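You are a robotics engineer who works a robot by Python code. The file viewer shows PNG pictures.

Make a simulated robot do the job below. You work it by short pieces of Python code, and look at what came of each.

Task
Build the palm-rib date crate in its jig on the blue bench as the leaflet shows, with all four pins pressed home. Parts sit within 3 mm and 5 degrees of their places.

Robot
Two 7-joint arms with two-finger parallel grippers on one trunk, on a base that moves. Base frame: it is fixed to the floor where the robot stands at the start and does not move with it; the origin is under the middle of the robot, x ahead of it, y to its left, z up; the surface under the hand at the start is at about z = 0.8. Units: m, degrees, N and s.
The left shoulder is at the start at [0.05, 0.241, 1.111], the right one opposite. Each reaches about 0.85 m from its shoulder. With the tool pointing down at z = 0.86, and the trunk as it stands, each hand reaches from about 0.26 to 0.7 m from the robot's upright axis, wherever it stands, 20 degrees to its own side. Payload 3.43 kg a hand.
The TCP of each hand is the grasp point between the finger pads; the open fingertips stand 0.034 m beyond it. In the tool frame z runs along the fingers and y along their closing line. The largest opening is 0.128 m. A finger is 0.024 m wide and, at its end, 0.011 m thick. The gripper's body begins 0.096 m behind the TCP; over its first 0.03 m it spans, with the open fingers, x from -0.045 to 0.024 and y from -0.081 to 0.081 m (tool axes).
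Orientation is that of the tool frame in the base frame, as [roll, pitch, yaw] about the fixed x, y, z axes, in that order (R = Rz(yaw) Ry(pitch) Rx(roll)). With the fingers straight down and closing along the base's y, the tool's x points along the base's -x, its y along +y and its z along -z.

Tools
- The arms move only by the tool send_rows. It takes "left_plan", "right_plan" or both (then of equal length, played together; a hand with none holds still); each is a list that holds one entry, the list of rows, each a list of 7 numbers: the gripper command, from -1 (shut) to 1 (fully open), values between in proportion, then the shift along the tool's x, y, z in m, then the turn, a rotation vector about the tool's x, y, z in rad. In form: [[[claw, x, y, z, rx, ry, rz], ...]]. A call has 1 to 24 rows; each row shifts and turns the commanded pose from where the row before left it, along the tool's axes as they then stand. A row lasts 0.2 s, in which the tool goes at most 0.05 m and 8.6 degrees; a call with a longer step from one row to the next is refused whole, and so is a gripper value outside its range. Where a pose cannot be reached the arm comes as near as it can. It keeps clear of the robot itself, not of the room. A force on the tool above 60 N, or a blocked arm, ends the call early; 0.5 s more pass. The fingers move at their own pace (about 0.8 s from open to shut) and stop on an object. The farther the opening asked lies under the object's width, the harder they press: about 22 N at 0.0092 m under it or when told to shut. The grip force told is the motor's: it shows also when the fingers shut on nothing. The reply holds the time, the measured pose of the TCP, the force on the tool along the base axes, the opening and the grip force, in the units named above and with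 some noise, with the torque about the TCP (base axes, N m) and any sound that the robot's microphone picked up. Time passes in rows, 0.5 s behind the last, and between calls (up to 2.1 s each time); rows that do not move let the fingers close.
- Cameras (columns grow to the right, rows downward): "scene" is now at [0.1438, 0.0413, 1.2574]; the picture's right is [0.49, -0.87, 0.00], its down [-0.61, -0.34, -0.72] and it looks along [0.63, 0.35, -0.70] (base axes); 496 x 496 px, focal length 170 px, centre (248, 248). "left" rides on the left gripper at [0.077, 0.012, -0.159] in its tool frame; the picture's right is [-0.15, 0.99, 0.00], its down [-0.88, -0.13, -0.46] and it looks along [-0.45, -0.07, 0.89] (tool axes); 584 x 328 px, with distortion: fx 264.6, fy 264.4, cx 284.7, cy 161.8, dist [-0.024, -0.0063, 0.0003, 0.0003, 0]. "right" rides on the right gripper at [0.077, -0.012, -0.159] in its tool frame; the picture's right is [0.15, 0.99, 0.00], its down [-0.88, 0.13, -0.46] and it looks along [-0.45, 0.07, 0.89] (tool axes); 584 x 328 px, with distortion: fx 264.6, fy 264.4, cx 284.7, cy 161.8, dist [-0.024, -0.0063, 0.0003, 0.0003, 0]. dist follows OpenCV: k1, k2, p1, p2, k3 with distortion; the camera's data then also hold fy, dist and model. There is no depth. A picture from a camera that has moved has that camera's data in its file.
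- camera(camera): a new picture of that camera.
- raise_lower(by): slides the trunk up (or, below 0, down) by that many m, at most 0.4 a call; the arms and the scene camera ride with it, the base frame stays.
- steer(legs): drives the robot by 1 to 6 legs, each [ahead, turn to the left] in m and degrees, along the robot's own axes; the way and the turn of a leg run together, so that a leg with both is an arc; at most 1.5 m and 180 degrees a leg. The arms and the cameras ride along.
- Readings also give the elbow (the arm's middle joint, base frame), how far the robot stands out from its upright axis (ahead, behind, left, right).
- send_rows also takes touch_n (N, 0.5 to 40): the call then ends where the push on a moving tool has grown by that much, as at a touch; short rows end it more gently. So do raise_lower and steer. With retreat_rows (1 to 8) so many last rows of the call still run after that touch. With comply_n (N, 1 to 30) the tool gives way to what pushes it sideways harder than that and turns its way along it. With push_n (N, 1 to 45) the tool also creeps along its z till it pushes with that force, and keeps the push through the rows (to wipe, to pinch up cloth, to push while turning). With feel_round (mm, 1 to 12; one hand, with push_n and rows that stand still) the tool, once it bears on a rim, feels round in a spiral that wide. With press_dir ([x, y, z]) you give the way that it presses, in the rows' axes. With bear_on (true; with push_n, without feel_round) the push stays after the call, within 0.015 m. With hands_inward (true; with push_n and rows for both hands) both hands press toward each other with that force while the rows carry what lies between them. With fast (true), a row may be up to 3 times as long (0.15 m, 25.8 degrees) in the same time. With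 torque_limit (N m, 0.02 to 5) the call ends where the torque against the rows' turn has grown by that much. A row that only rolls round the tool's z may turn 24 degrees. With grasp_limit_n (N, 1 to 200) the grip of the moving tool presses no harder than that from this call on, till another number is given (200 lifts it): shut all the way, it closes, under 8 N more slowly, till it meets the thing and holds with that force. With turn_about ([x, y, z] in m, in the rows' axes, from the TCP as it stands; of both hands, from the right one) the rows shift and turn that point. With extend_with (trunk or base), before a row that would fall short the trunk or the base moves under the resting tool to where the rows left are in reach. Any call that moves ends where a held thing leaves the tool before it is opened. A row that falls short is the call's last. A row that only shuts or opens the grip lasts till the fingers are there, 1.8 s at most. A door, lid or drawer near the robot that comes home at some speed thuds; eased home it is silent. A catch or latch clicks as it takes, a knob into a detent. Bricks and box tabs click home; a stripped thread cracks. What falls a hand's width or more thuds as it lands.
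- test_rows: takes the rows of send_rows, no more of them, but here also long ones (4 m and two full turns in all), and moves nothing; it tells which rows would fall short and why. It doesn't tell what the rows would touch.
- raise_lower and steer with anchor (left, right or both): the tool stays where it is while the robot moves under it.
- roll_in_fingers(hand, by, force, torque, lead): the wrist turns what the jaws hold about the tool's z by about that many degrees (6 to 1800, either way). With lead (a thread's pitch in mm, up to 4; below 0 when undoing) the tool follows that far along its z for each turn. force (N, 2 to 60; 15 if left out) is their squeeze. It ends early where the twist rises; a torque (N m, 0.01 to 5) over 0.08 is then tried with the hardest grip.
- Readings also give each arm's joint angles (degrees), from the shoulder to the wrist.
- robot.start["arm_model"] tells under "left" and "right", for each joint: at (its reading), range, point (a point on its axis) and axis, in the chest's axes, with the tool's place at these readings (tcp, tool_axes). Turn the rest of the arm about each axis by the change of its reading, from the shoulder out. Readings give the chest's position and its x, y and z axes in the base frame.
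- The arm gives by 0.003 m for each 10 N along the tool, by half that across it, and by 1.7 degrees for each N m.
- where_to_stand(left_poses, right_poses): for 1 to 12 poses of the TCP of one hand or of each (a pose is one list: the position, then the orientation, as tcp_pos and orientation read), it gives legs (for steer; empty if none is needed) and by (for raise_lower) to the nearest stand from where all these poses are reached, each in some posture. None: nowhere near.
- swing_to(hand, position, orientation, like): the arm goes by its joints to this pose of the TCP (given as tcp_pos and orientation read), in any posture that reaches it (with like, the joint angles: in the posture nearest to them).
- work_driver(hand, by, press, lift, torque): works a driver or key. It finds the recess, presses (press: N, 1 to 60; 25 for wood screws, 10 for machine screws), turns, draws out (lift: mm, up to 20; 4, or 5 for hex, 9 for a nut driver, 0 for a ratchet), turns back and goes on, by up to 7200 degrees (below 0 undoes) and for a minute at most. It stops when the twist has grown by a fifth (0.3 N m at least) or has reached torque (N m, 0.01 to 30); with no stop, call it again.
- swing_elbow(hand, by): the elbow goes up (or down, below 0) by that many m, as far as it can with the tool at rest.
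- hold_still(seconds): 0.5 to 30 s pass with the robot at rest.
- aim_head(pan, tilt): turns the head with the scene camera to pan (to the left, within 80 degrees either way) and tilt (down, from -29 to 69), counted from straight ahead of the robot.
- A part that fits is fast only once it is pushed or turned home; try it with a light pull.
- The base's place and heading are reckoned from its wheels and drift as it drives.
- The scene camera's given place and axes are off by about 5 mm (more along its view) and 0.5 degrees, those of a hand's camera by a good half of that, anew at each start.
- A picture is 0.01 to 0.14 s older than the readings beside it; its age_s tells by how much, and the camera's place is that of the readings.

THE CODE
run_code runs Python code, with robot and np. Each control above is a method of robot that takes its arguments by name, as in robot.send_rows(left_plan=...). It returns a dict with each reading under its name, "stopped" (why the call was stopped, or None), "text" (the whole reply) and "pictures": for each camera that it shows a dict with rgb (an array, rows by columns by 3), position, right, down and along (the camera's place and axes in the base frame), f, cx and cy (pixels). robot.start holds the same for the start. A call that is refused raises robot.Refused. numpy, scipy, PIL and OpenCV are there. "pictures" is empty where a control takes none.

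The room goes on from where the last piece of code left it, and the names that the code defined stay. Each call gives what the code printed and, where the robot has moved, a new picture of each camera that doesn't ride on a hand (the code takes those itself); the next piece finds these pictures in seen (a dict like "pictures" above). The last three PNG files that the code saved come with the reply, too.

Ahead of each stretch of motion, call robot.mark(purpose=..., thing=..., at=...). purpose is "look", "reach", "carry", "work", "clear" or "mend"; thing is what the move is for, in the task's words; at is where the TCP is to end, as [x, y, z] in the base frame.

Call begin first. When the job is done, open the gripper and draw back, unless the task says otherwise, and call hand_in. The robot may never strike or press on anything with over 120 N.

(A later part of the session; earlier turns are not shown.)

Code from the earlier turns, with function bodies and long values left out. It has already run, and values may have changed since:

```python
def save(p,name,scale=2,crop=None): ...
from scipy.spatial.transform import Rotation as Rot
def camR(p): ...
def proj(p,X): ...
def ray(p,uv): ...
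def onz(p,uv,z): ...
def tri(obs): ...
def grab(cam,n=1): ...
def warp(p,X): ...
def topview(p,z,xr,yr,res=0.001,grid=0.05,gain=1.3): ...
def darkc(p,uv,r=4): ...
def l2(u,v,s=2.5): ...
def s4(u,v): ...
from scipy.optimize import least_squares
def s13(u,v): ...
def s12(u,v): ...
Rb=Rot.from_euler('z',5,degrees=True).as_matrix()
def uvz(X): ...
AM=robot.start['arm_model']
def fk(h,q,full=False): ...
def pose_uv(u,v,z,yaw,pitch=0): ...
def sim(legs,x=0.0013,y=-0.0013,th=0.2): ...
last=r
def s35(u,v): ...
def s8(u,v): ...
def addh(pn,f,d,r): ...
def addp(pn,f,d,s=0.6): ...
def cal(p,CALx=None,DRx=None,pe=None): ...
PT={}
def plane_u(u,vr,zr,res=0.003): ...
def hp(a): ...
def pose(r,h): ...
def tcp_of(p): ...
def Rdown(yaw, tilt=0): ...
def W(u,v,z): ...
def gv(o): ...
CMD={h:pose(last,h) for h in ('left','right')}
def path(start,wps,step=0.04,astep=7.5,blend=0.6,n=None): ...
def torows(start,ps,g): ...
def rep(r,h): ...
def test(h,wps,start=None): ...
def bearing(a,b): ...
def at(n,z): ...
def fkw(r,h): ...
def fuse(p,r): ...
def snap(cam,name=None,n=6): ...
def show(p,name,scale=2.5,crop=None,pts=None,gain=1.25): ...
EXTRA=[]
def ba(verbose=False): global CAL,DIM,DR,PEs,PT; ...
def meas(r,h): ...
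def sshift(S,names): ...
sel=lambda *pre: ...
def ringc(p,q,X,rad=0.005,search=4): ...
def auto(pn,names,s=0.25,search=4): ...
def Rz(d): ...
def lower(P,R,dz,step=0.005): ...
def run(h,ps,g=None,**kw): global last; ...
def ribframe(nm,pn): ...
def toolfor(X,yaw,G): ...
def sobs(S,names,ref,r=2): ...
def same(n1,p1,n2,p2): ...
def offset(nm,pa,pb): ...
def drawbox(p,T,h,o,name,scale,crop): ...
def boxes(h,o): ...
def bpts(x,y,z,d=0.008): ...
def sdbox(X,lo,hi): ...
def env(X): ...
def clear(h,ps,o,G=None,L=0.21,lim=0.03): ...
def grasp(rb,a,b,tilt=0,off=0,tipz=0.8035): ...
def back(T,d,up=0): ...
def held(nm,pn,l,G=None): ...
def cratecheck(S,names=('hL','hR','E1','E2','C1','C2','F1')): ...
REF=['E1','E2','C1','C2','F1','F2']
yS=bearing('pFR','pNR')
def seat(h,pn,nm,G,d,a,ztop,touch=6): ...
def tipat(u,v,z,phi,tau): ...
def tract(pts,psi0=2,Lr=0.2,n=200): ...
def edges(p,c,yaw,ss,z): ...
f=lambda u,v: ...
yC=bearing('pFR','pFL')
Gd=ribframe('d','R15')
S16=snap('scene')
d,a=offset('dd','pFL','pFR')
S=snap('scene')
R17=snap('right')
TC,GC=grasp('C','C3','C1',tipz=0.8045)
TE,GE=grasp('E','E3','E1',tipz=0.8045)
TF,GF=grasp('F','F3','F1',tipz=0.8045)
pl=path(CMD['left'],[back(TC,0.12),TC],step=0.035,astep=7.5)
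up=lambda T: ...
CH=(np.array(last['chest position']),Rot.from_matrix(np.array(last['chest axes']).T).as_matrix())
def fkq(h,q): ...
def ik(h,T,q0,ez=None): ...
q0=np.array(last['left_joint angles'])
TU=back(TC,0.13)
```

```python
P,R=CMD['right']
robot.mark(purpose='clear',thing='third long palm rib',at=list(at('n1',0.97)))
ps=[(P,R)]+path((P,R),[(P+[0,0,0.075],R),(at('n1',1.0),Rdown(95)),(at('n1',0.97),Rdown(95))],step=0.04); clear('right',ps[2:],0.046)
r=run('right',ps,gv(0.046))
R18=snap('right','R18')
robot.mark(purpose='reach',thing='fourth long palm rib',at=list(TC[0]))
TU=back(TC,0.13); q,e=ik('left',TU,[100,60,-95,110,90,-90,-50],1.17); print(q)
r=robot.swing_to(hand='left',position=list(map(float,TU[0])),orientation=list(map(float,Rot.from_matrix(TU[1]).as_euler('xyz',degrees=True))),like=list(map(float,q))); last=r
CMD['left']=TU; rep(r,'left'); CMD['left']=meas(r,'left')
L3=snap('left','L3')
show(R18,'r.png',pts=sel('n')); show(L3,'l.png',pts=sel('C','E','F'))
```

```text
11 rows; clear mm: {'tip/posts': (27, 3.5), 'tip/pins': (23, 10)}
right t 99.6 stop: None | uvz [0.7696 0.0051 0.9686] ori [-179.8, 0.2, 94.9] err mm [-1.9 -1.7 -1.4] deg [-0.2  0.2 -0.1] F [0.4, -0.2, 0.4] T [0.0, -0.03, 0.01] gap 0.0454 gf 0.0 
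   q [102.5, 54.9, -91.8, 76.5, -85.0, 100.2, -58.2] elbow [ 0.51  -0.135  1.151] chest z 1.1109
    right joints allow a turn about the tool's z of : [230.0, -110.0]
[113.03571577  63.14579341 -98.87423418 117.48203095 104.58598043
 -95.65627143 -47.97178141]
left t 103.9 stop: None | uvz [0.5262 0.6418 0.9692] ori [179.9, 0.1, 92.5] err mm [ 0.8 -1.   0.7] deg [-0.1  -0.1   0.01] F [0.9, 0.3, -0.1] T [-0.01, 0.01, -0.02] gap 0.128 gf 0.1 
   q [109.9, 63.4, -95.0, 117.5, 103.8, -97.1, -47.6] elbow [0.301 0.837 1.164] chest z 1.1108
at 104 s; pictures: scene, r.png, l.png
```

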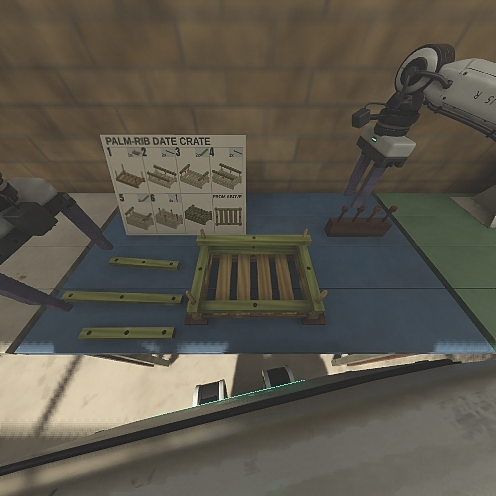

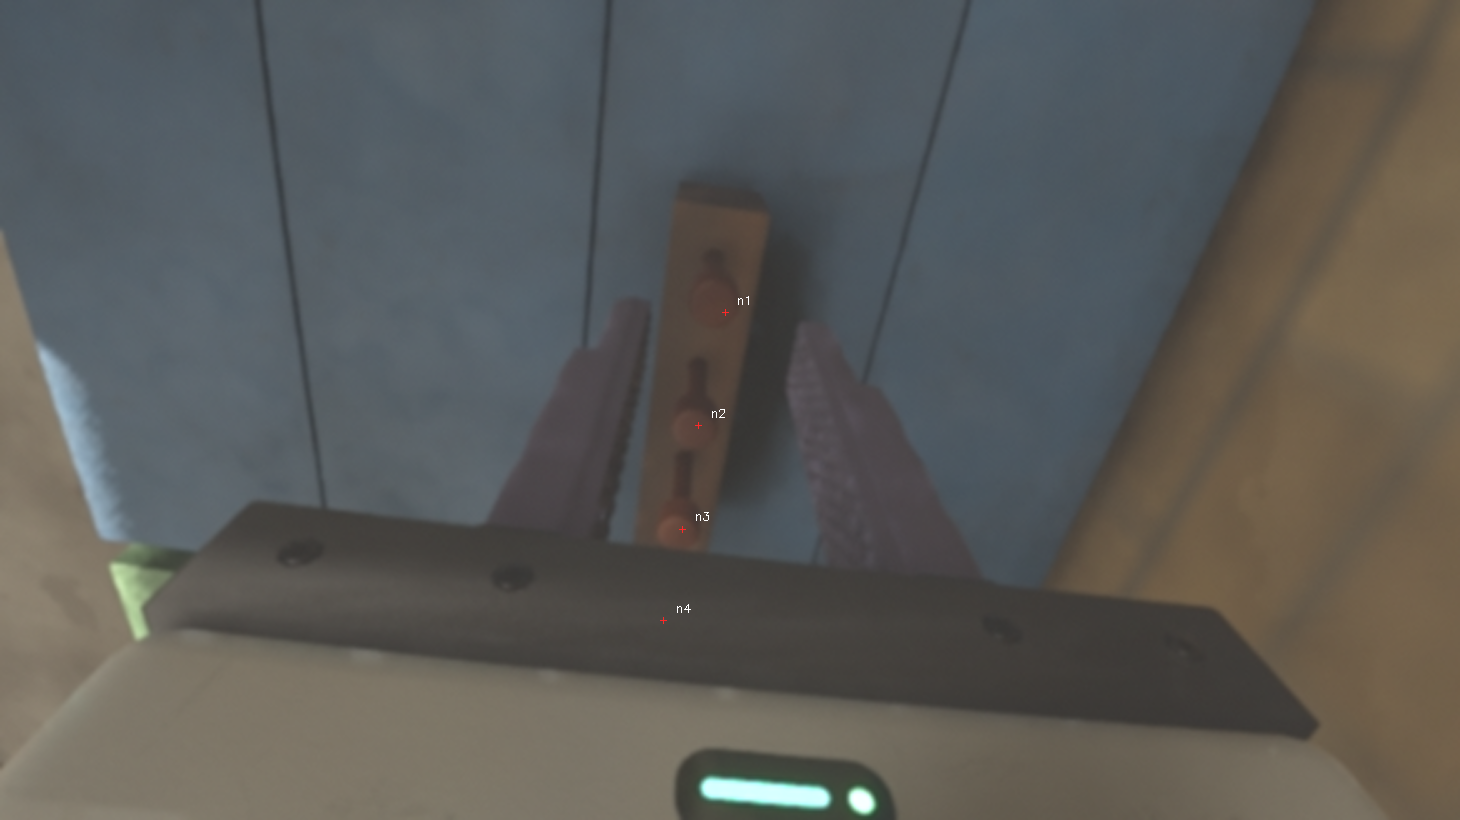

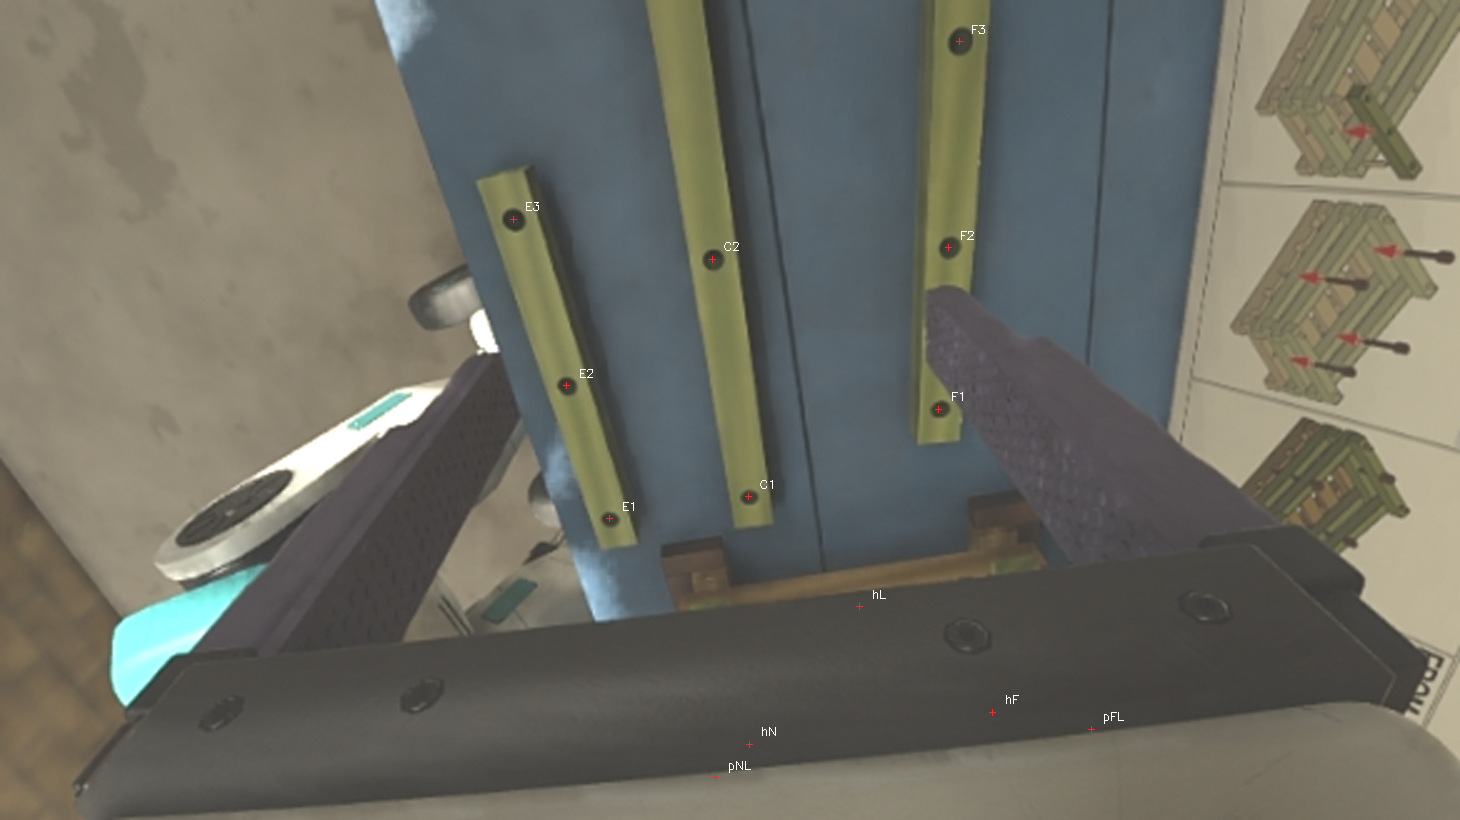

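```python
auto('L3',['E1','E2','E3','C1','C2','F1','F2','F3'],search=2); ba()
TC,GC=grasp('C','C3','C1',tipz=0.8045); TE,GE=grasp('E','E3','E1',tipz=0.8045); TF,GF=grasp('F','F3','F1',tipz=0.8045)
yC=bearing('pFR','pFL'); yS=bearing('pFR','pNR')
wp=[TC,up(TC),toolfor(at('hN',0.98),yC,GC),toolfor(at('hN',0.90),yC,GC),toolfor(at('hN',0.98),yC,GC),up(TF),TF,up(TF),toolfor(at('hR',0.98),yS,GF),toolfor(at('hR',0.92),yS,GF),toolfor(at('hR',0.98),yS,GF),up(TE),TE,up(TE),toolfor(at('hL',0.98),yS,GE),toolfor(at('hL',0.92),yS,GE)]
t=robot.test_rows(left_plan=[torows(CMD['left'],wp,0)])['text']; print(t)
if t.startswith('every'):
    ps=path(CMD['left'],[TC],step=0.025)
    r=run('left',ps+[ps[-1]]*2,[gv(0.05)]*(len(ps)+1)+[-1])
    L4=snap('left','L4'); S18=snap('scene'); held('c','L4',1,GC)
    show(L4,'l.png',pts=sel('c','E','F')); show(S18,'s.png',4,(20,160,350,380),pts=sel('c'))
```

```text
L3 E1 [243.6 207.4] [0.2 0.5]; L3 E2 [226.5 154.1] [0.3 0.4]; L3 E3 [205.2  87.5] [0.4 0.3]; L3 C1 [299.3 198.5] [0.5 0.3]; L3 C2 [284.9 103.5] [0.5 0.4]; L3 F1 [375.7 163.3] [0.8 0.1]; L3 F2 [379.4  98.6] [0.6 0.1]; L3 F3 [383.8  16.2] [ 0.7 -0.1]; 
cost 70.7 n 342 dim [0.8201 0.2701 0.1697 0.933 ] [0.99 0.25 0.21 1.08]
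scene [ -2.4  -2.5   7.  -13.5  -5.6  -2.7] [0.6 0.8 0.9 1.2 1.1 1. ]
left [-0.6 -2.3  2.6 -1.5 -0.4 -2.2] [0.6 0.9 1.  1.7 1.2 1.1]
right [-2.2  1.2 -5.4 -1.6  1.7 -4.9] [0.2 0.5 0.9 1.2 0.8 0.8]
hF [0.6544 0.298  0.8205] [0.3 0.3 1.1]
hL [0.5708 0.4338 0.8401] [0.3 0.3 1. ]
hN [0.4848 0.2996 0.8205] [0.3 0.3 1.1]
hR [0.5684 0.1638 0.8401] [0.3 0.3 1. ]
crate yaw 94.49363091039858
left hand would fall short: row 9, 10, 11 (row 9: the arm would meet the robot's body; short by 0.046 m and 9.0 degrees; another posture of the arm reaches the last pose; with extend_with the robot looks for a place from which the rows are in reach)
at 104 s; pictures: scene
```

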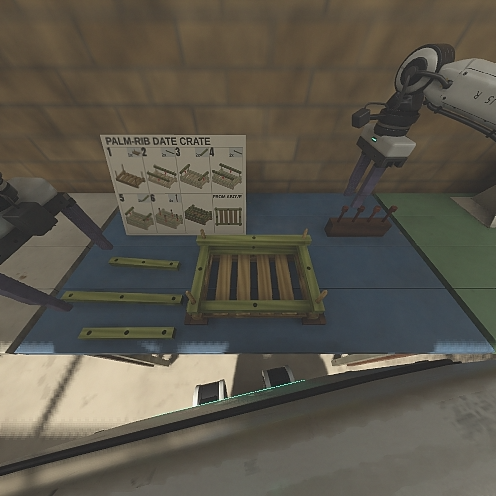

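```python
TF,GF=grasp('F','F3','F1',tilt=-26,off=-0.025,tipz=0.804)
clear('right',[TF],0.046)
test('right',[(W(0.66,0.2,1.01),Rdown(97,-10)),back(TF,0.1,0.06),TF,back(TF,0.03,0.13),toolfor(at('hR',0.98),yS,GF),toolfor(at('hR',0.92),yS,GF)])
ps=path(CMD['left'],[TC],step=0.025)
r=run('left',ps+[ps[-1]]*2,[gv(0.05)]*(len(ps)+1)+[-1])
L4=snap('left','L4'); S18=snap('scene'); held('c','L4',1,GC)
show(L4,'l.png',pts=sel('c','E','F')); show(S18,'s.png',4,(20,160,350,380),pts=sel('c'))
```

```text
1 rows; clear mm: {'tip/table': (4, 0)}
every row is in reach
left t 106.4 stop: None | uvz [0.5242 0.6435 0.8375] ori [-180.0, 0.0, 92.4] err mm [-1.3  0.9 -1. ] deg [ 0.    0.   -0.08] F [-0.9, 1.1, 0.1] T [-0.01, 0.04, -0.01] gap 0.0215 gf 21.5 
   q [95.8, 64.2, -103.9, 120.0, 87.8, -81.2, -46.7] elbow [0.306 0.844 1.122] chest z 1.1105
    left_mean force : [0.08, -0.06, 0.29]
    right_mean force : [-0.12, -0.24, -0.04]
    left joints allow a turn about the tool's z of : [120.0, -210.0]
at 106 s; pictures: scene, l.png, s.png
```

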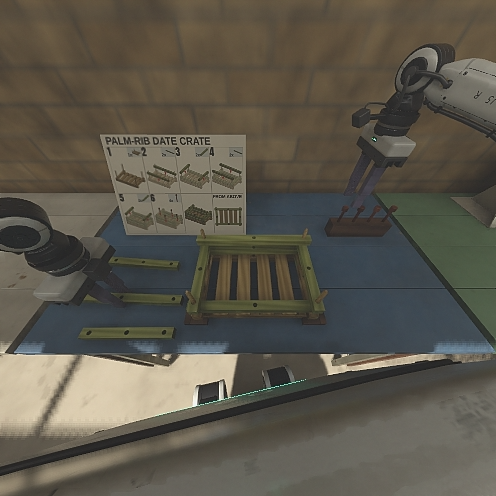

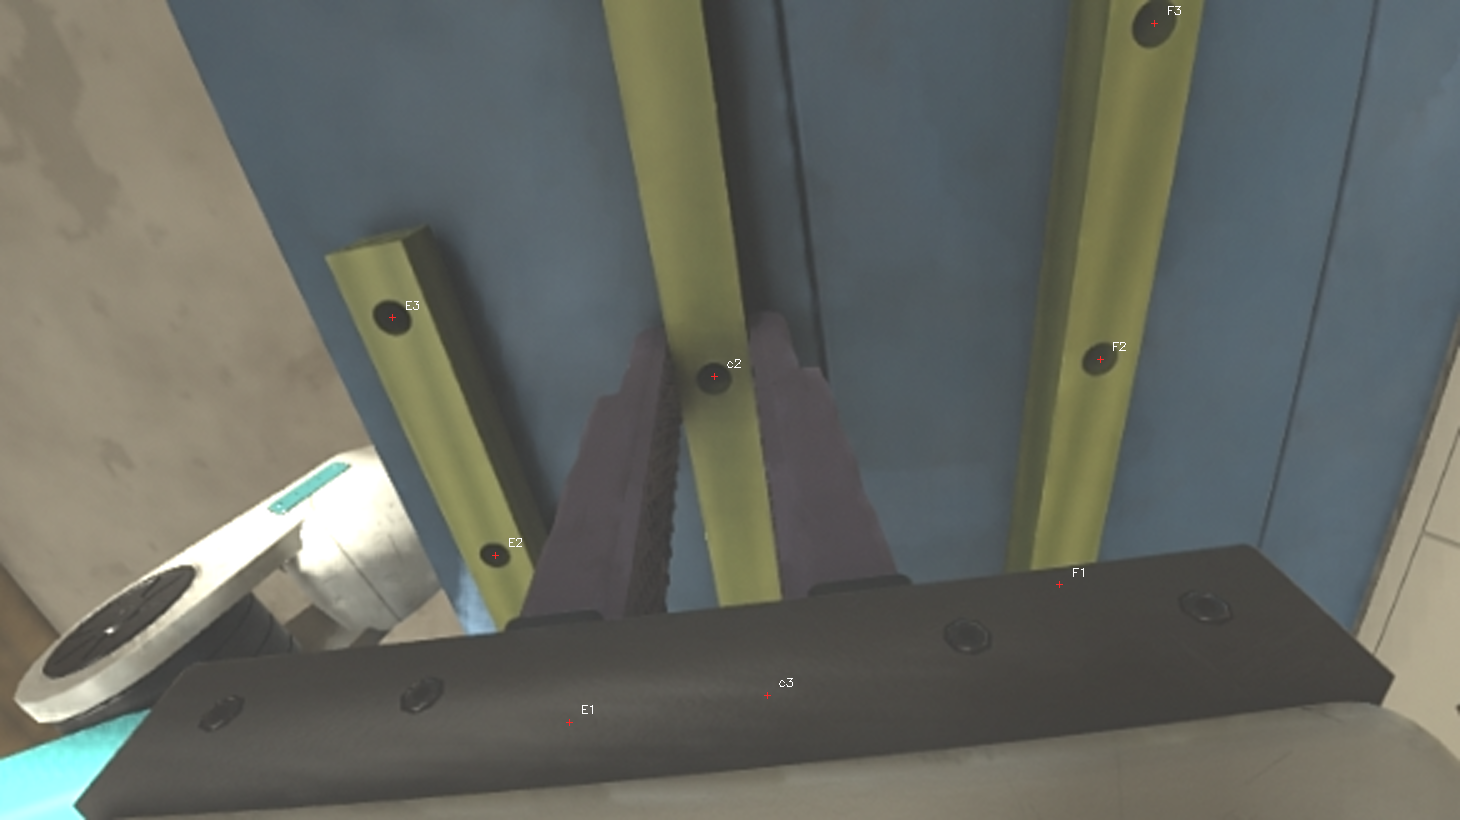

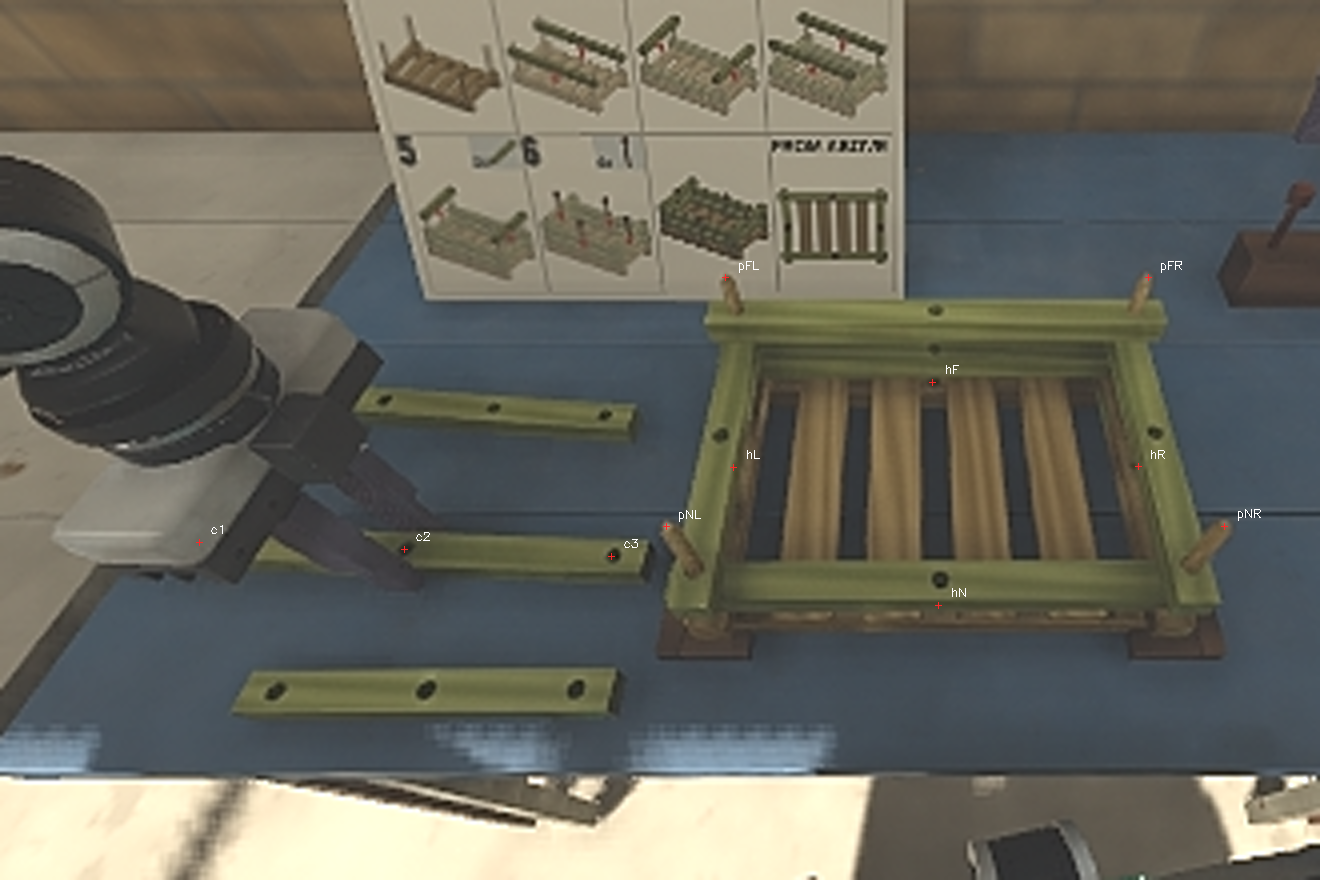

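```python
REF=['E1','E2','E3','F1','F2']
auto('L4',['c2','E2','E3','F2'],search=3); sobs(S18,['c3'],REF)
EXTRA.append(lambda Q,d:[(Q['c3'][2]-d[0])/0.0003,(Q['c2'][2]-d[0])/0.0003])
ba()
Gc=ribframe('c','L4'); CMD['left']=L4['tcp']; P,R=CMD['left']
robot.mark(purpose='carry',thing='fourth long palm rib',at=list(toolfor(at('hN',0.90),yC,Gc)[0]))
p2=path((P,R),[(P+W(0,0,0.165),R),toolfor(at('hN',0.982),yC,Gc),toolfor(at('hN',0.965),yC,Gc)],step=0.035,blend=0.5); clear('left',p2,0.022,Gc,L=0.31)
r=run('left',p2)
L5=snap('left','L5'); S19=snap('scene'); held('cc','L5',1,Gc)
PT['tF']=PT['hF']+[0,0,0.08]; PT['mR']=PT['hR']+[0,0,0.04]; PT['mF']=PT['hF']+[0,0,0.04]
show(L5,'l.png',pts=sel('cc','t','m')); show(S19,'s.png',6,(140,170,380,350),pts=sel('cc'))
```

```text
L4 c2 [285.2 151.1] [-0.2  1.2]; L4 E2 [197.6 221.6] [-0.2 -0. ]; L4 E3 [156.5 126.7] [-0.2  0. ]; L4 F2 [439.4 143.3] [-0.2  0.1]; 
scene shift [-0.09 -0.09] [-0.     -0.0001 -0.0006]
c3 [ 0.23 -0.21]
cost 71.1 n 352 dim [0.8201 0.2701 0.1697 0.933 ] [0.98 0.24 0.21 1.07]
scene [ -2.5  -2.5   7.  -13.6  -5.6  -2.7] [0.6 0.8 0.9 1.2 1.1 1. ]
left [-0.4 -2.4  2.5 -1.3 -0.2 -2.2] [0.4 0.7 0.9 1.5 1.2 1.1]
right [-2.2  1.2 -5.4 -1.5  1.7 -5. ] [0.2 0.5 0.9 1.2 0.8 0.8]
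hF [0.6544 0.298  0.8204] [0.3 0.3 1.1]
hL [0.5708 0.4339 0.8401] [0.3 0.3 1. ]
hN [0.4848 0.2996 0.8205] [0.3 0.3 1.1]
hR [0.5684 0.1638 0.8401] [0.3 0.3 1. ]
crate yaw 94.48880075276146
rib in tool [-0.6  0.  17.9] [-0.    0.02 -0.  ]
17 rows; clear mm: {'tip/table': (22, 0), 'rib/table': (19, 0), 'rib/posts': (11, 16)}
left t 110.2 stop: None | uvz [0.4857 0.3012 0.9811] ori [179.9, -0.1, 94.6] err mm [ 0.9  1.  -1.8] deg [ 0.11 -0.1   0.11] F [-0.4, -0.3, -0.5] T [0.04, 0.04, 0.01] gap 0.0215 gf 21.4 
   q [114.8, 4.0, -90.6, 107.1, 114.1, -84.2, 1.5] elbow [0.476 0.599 1.242] chest z 1.1112
    left joints allow a turn about the tool's z of : [180.0, -200.0]
at 110 s; pictures: scene, l.png, s.png
```

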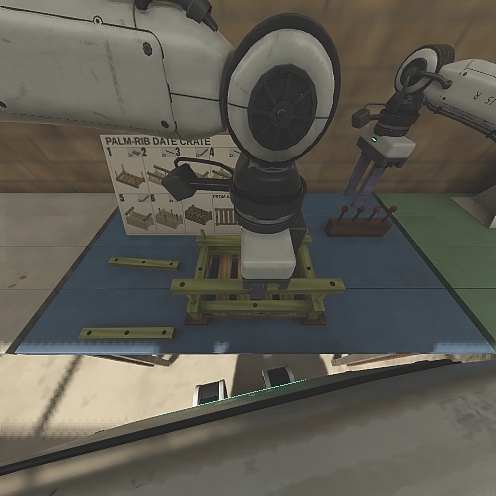

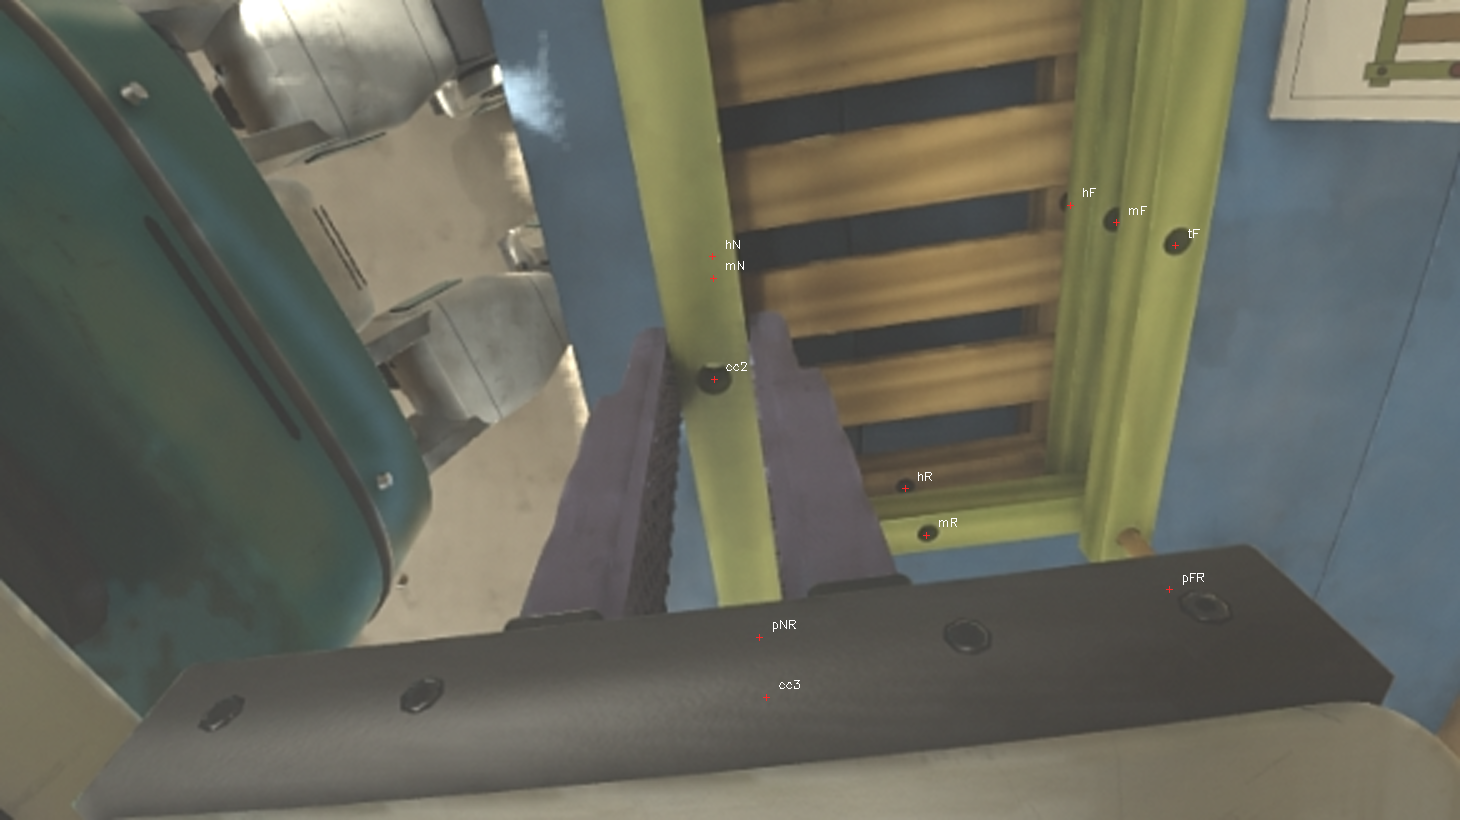

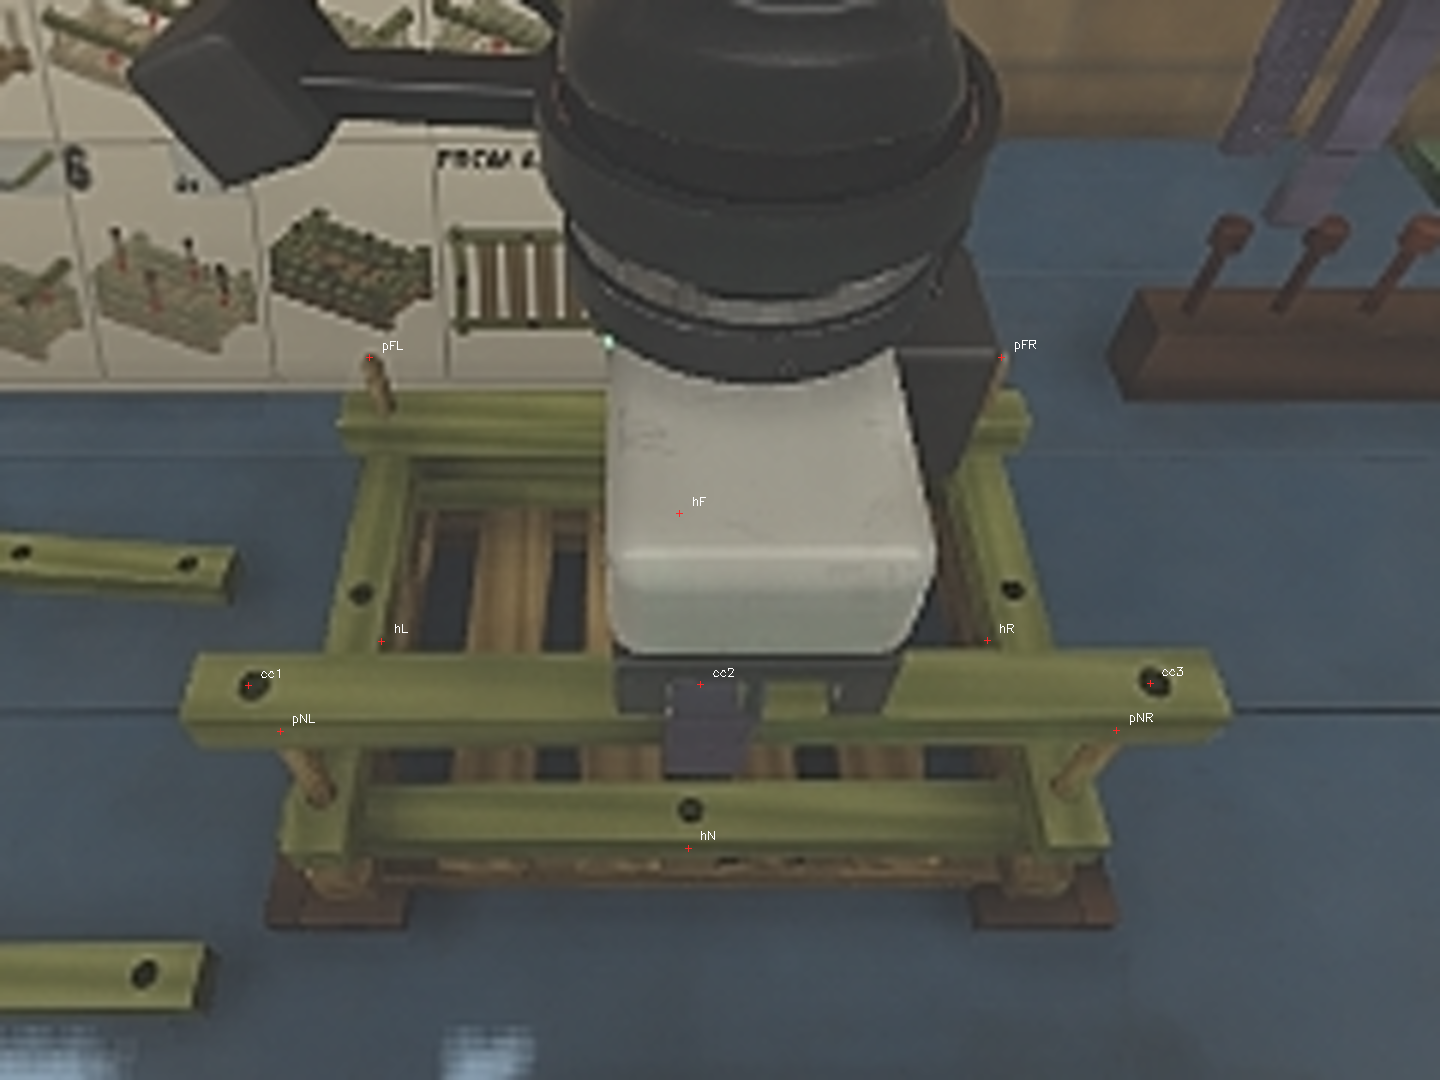

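```python
same('c','L4','cc','L5'); sobs(S19,['cc1','cc3'],REF); sobs(S18,['tF','mR'],REF); auto('L5',['tF','mR'],search=3)
ba(); d,a=offset('cc','pNL','pNR'); print('tF',PT['tF']@Rb,'mR',PT['mR']@Rb)
r=seat('left','L5','cc',Gc,d+W(0,0.0003,0),a,PT['hR'][2]+0.06)
S=snap('scene'); show(S,'s.png',6,(140,170,380,350),pts={})
```

```text
slip px [0.1 0.7]
scene shift [-0.  0.] [-0.      0.      0.0001]
cc1 [ 0.45 -0.15]
cc3 [ 0.37 -0.06]
scene shift [-0.09 -0.09] [-0.     -0.0001 -0.0006]
tF [-0.24 -0.22]
mR [-0.3 -0.6]
L5 tF [470.6  96.2] [ 0.8 -1.6]; L5 mR [370.8 212.9] [ 0.7 -0.7]; 
cost 71.8 n 359 dim [0.8201 0.2701 0.1697 0.933 ] [0.97 0.24 0.2  1.07]
scene [ -2.6  -2.4   7.  -13.7  -5.8  -2.8] [0.6 0.8 0.9 1.2 1.1 1. ]
left [-0.3 -2.2  2.5 -1.3 -0.2 -2.2] [0.3 0.7 0.9 1.5 1.1 1.1]
right [-2.1  1.2 -5.4 -1.5  1.8 -5.1] [0.2 0.5 0.9 1.1 0.8 0.8]
hF [0.6544 0.2981 0.8204] [0.3 0.3 1.1]
hL [0.5708 0.4339 0.8401] [0.3 0.3 1. ]
hN [0.4848 0.2996 0.8205] [0.3 0.3 1.1]
hR [0.5683 0.1638 0.8401] [0.3 0.3 1. ]
crate yaw 94.48356819625663
cc1 pNL [ 0.4  0.  31.1]
cc3 pNR [ 0.9  0.1 30.8]
corr [-0.6 -0.   0. ] -0.11
tF [0.65586736 0.29866486 0.89970158] mR [0.56936823 0.16464708 0.88093918]
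left t 113.4 stop: None | uvz [0.4843 0.2996 0.9188] ori [179.8, -0.1, 94.6] err mm [-0.3 -1.4  2.2] deg [ 0.11 -0.2   0.09] F [2.2, 0.6, 2.8] T [0.07, -0.02, 0.01] gap 0.0215 gf 22.4 
   q [109.6, 2.7, -97.4, 110.3, 106.4, -77.7, 4.5] elbow [0.49  0.592 1.214] chest z 1.1109
    left joints allow a turn about the tool's z of : [180.0, -200.0]
at 113 s; pictures: scene, s.png
```

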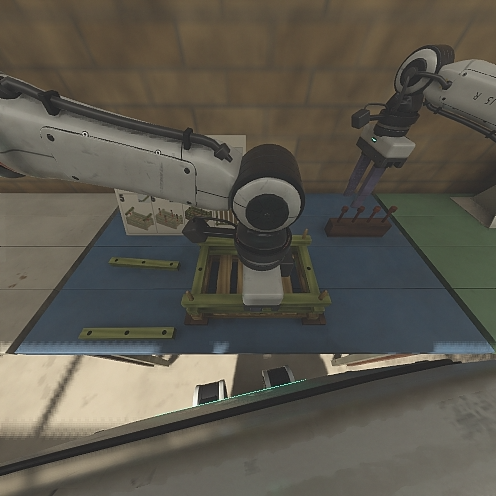

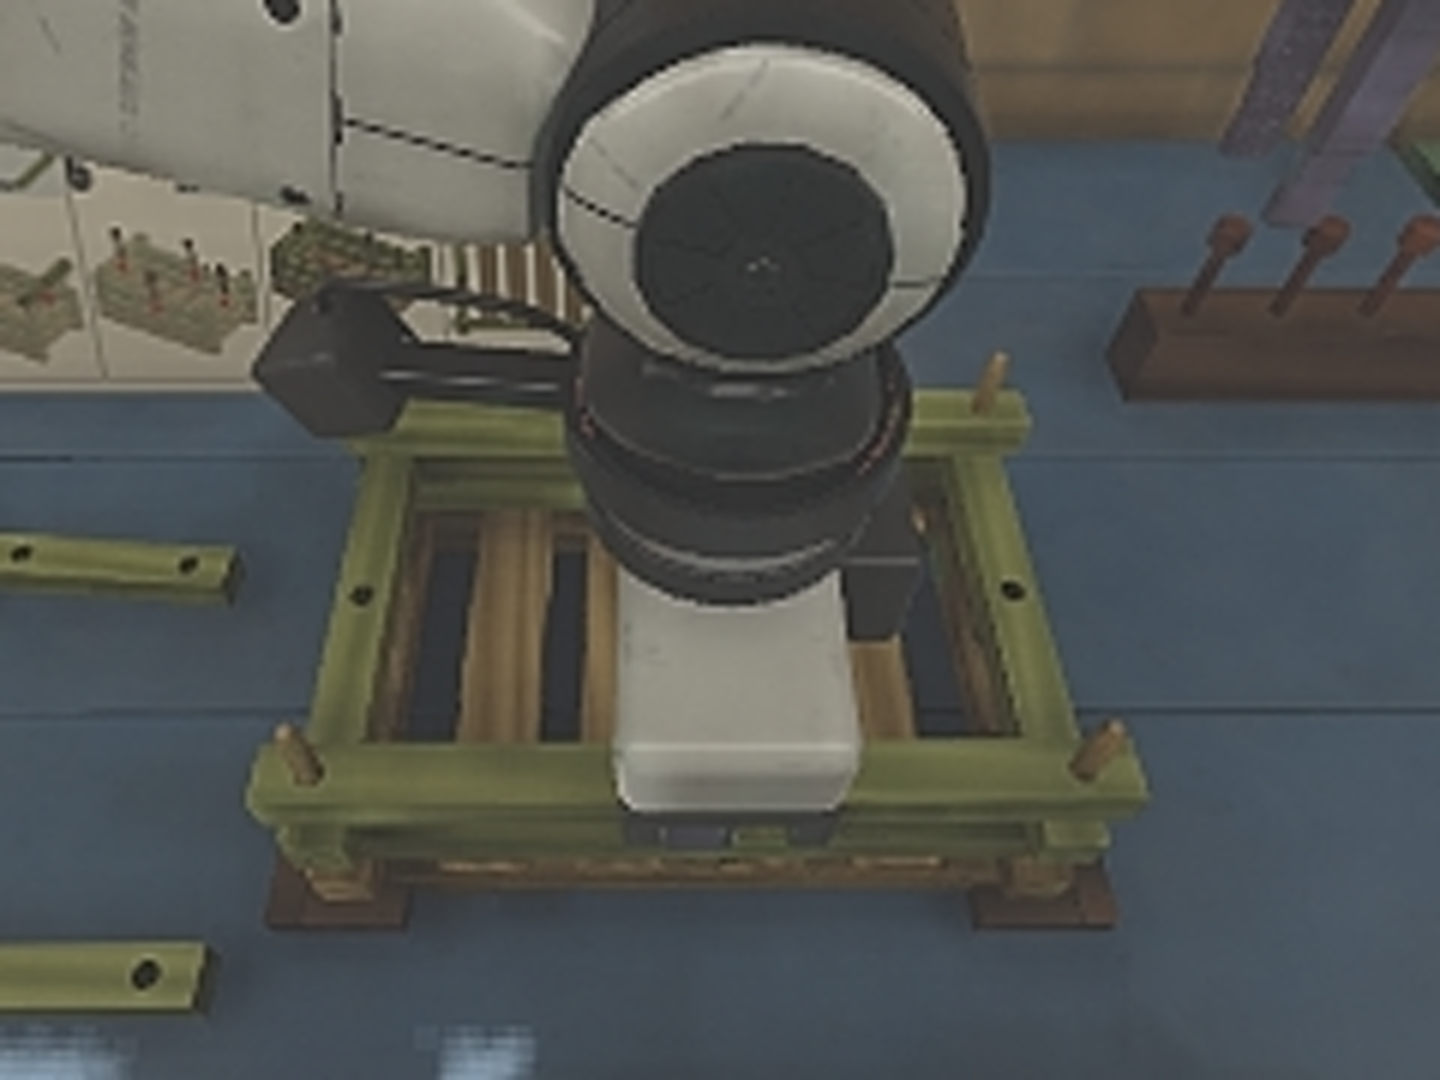

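```python
TE,GE=grasp('E','E3','E1',tilt=8,tipz=0.8045)
P,R=CMD['left']
p0=[(P,R)]+path((P,R),[(P+[0,0,0.04],R)])
ps=path(p0[-1],[(P+W(0,0.02,0.08),R),back(TE,0,0.16),TE],step=0.035); clear('left',ps,0.046)
t=robot.test_rows(left_plan=[torows(CMD['left'],[p0[-1]]+ps+[back(TE,0,0.16),toolfor(at('hL',0.982),yS,GE),toolfor(at('hL',0.92),yS,GE)],0)])['text']; print(t)
if t.startswith('every'):
    robot.mark(purpose='clear',thing='fourth long palm rib',at=list(P+[0,0,0.04]))
    r=run('left',p0,gv(0.046))
    robot.mark(purpose='reach',thing='third short palm rib',at=list(TE[0]))
    ps=path(CMD['left'],[(P+W(0,0.02,0.08),R),back(TE,0,0.16),TE],step=0.035)
    r=run('left',ps+[ps[-1]]*2,[gv(0.046)]*(len(ps)+1)+[-1])
    L6=snap('left','L6'); S20=snap('scene'); held('e','L6',2,GE)
    show(L6,'l.png',pts=sel('e','F')); show(S20,'s.png',4,(20,160,350,380),pts=sel('e'))
```

```text
16 rows; clear mm: {'tip/table': (5, 15)}
every row is in reach
left t 115.0 stop: None | uvz [0.4856 0.3006 0.9579] ori [-179.6, -0.1, 94.7] err mm [ 1.5  0.7 -0.4] deg [-0.    0.57  0.07] F [0.2, -0.4, 0.5] T [-0.02, 0.02, 0.0] gap 0.0459 gf 0.0 
   q [112.2, 3.7, -92.8, 108.5, 111.1, -82.0, 2.7] elbow [0.484 0.599 1.228] chest z 1.1108
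    left joints allow a turn about the tool's z of : [180.0, -200.0]
left t 119.3 stop: None | uvz [0.443  0.5981 0.8374] ori [179.7, 8.2, 94.6] err mm [ 2.7  1.2 -2.4] deg [-0.2  -0.3  -0.13] F [0.1, 0.9, -0.7] T [-0.01, -0.02, -0.02] gap 0.0216 gf 22.4 
   q [91.3, 75.2, -100.8, 137.5, 88.1, -76.7, -38.2] elbow [0.248 0.858 1.108] chest z 1.1108
    left_mean force : [0.01, -0.05, -0.2]
    right_mean force : [-0.05, 0.12, 0.03]
    left joints allow a turn about the tool's z of : [130.0, -210.0]
at 119 s; pictures: scene, l.png, s.png
```

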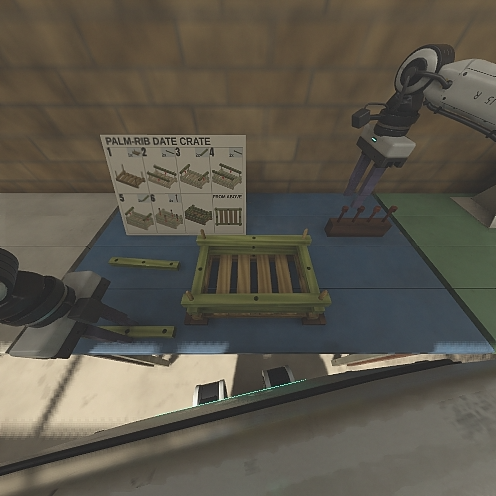

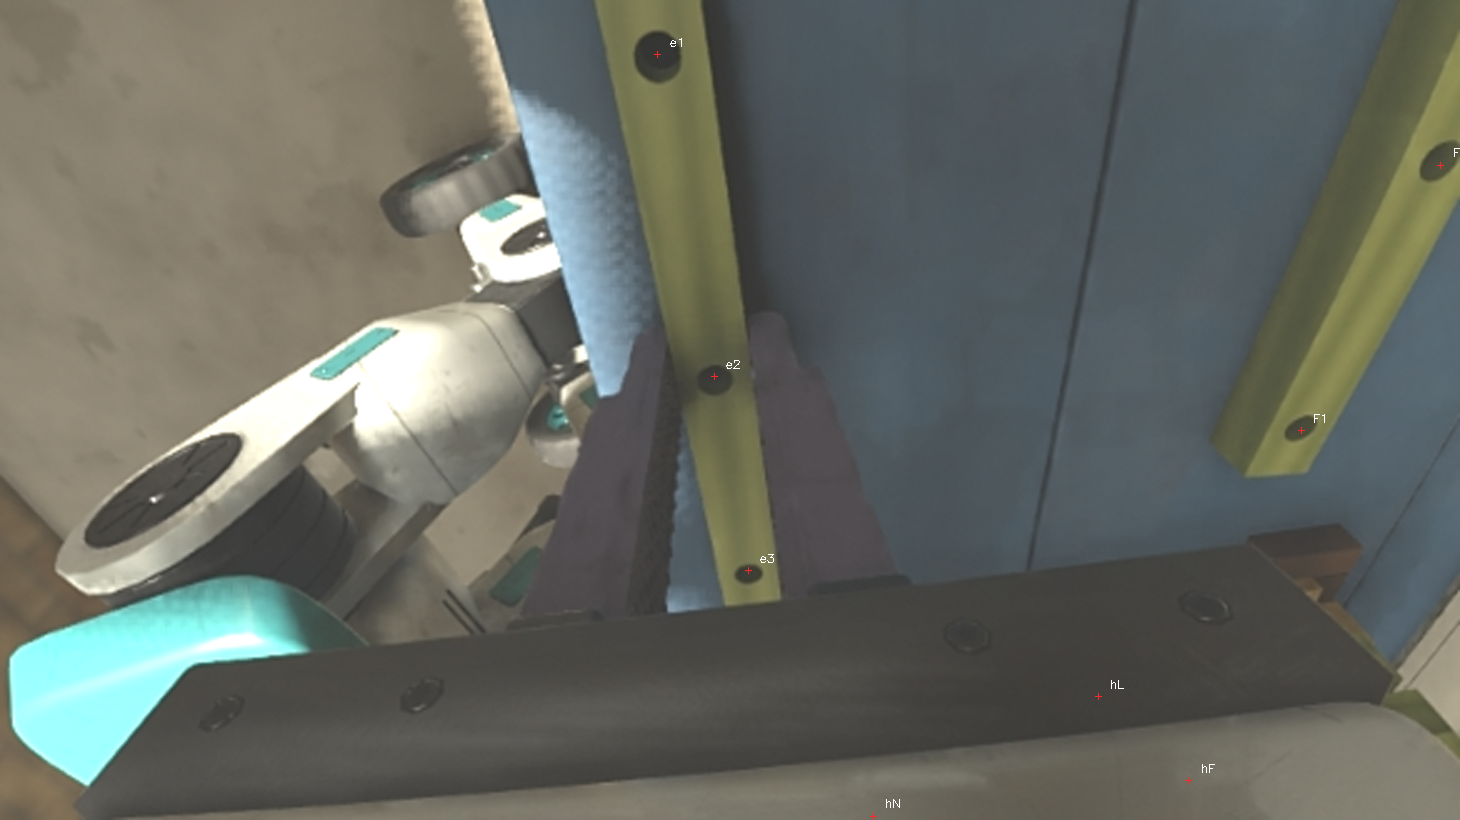

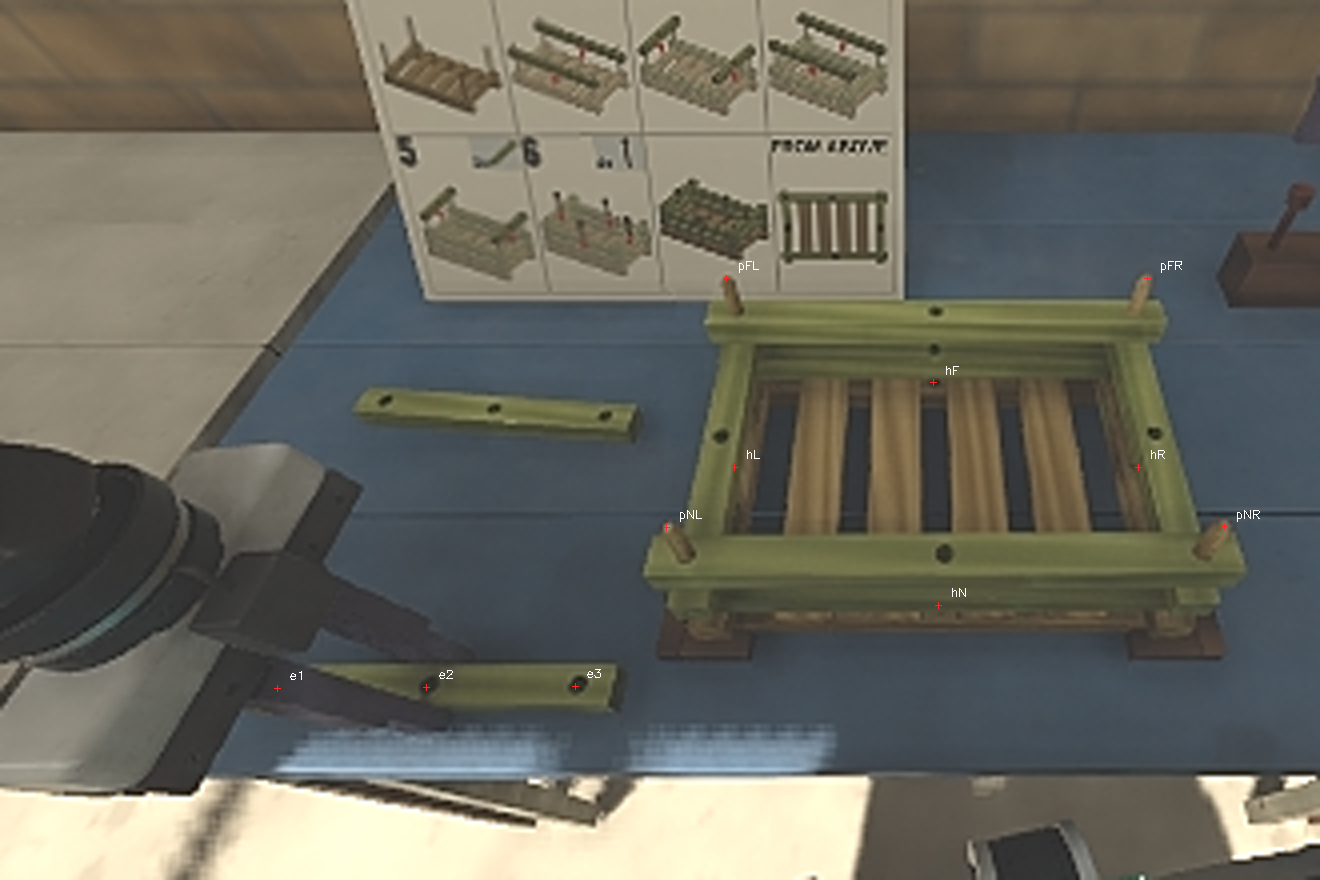

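```python
REF=['F1','F2','F3']
auto('L6',['e1','e2','e3','F1'],search=3); sobs(S20,['e3'],REF)
EXTRA.append(lambda Q,d:[(Q['e3'][2]-d[0])/0.0003,(Q['e1'][2]-d[0])/0.0003])
ba()
Ge=ribframe('e','L6'); CMD['left']=L6['tcp']; P,R=CMD['left']
robot.mark(purpose='carry',thing='third short palm rib',at=list(toolfor(at('hL',0.92),yS,Ge)[0]))
p2=path((P,R),[(P+W(0.02,0,0.165),Rz(15)@R),toolfor(at('hL',0.982),yS,Ge),toolfor(at('hL',0.964),yS,Ge)],step=0.035,blend=0.5); clear('left',p2,0.022,Ge)
r=run('left',p2)
L7=snap('left','L7'); S21=snap('scene'); held('ee','L7',2,Ge)
PT['tN']=PT['hN']+[0,0,0.08]
show(L7,'l.png',pts=sel('ee','t','m','F')); show(S21,'s.png',6,(110,170,350,350),pts=sel('ee'))
```

```text
L6 e1 [262.6  22.5] [0. 1.]; L6 e2 [285.6 151.7] [0.4 1.6]; L6 e3 [299.  229.3] [0.1 1.5]; L6 F1 [519.7 170.9] [-0.2 -0.9]; 
scene shift [-0.   -0.01] [-0.     -0.0001  0.    ]
e3 [ 0.47 -0.52]
cost 74.2 n 369 dim [0.8198 0.2701 0.1698 0.9326] [0.94 0.23 0.19 1.04]
scene [ -2.6  -2.3   7.2 -13.6  -5.8  -2.8] [0.6 0.8 0.9 1.2 1.1 1. ]
left [-0.3 -2.2  2.9 -1.8 -0.1 -2.4] [0.3 0.7 0.9 1.4 1.1 1. ]
right [-2.1  1.  -5.2 -1.5  1.8 -5.1] [0.2 0.5 0.9 1.1 0.8 0.8]
hF [0.6544 0.2981 0.8201] [0.3 0.3 1. ]
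hL [0.5708 0.4339 0.8398] [0.3 0.3 1. ]
hN [0.4847 0.2996 0.8201] [0.3 0.3 1. ]
hR [0.5683 0.1638 0.8398] [0.3 0.3 1. ]
crate yaw 94.4823919441738
rib in tool [-2.2  0.  19. ] [-0.    8.23  0.  ]
17 rows; clear mm: {'tip/table': (21, 0), 'rib/table': (18, 0), 'rib/posts': (10, 16)}
left t 123.2 stop: None | uvz [0.5661 0.4324 0.9823] ori [179.9, 8.4, -175.4] err mm [ 0.2 -1.6 -0.2] deg [ 0.1  -0.17  0.12] F [-0.8, -0.6, -0.4] T [0.07, -0.04, -0.01] gap 0.0216 gf 22.6 
   q [115.7, 27.2, -97.4, 113.6, 104.7, -83.2, 74.7] elbow [0.432 0.714 1.235] chest z 1.1114
    left joints allow a turn about the tool's z of : [250.0, -100.0]
at 123 s; pictures: scene, l.png, s.png
```

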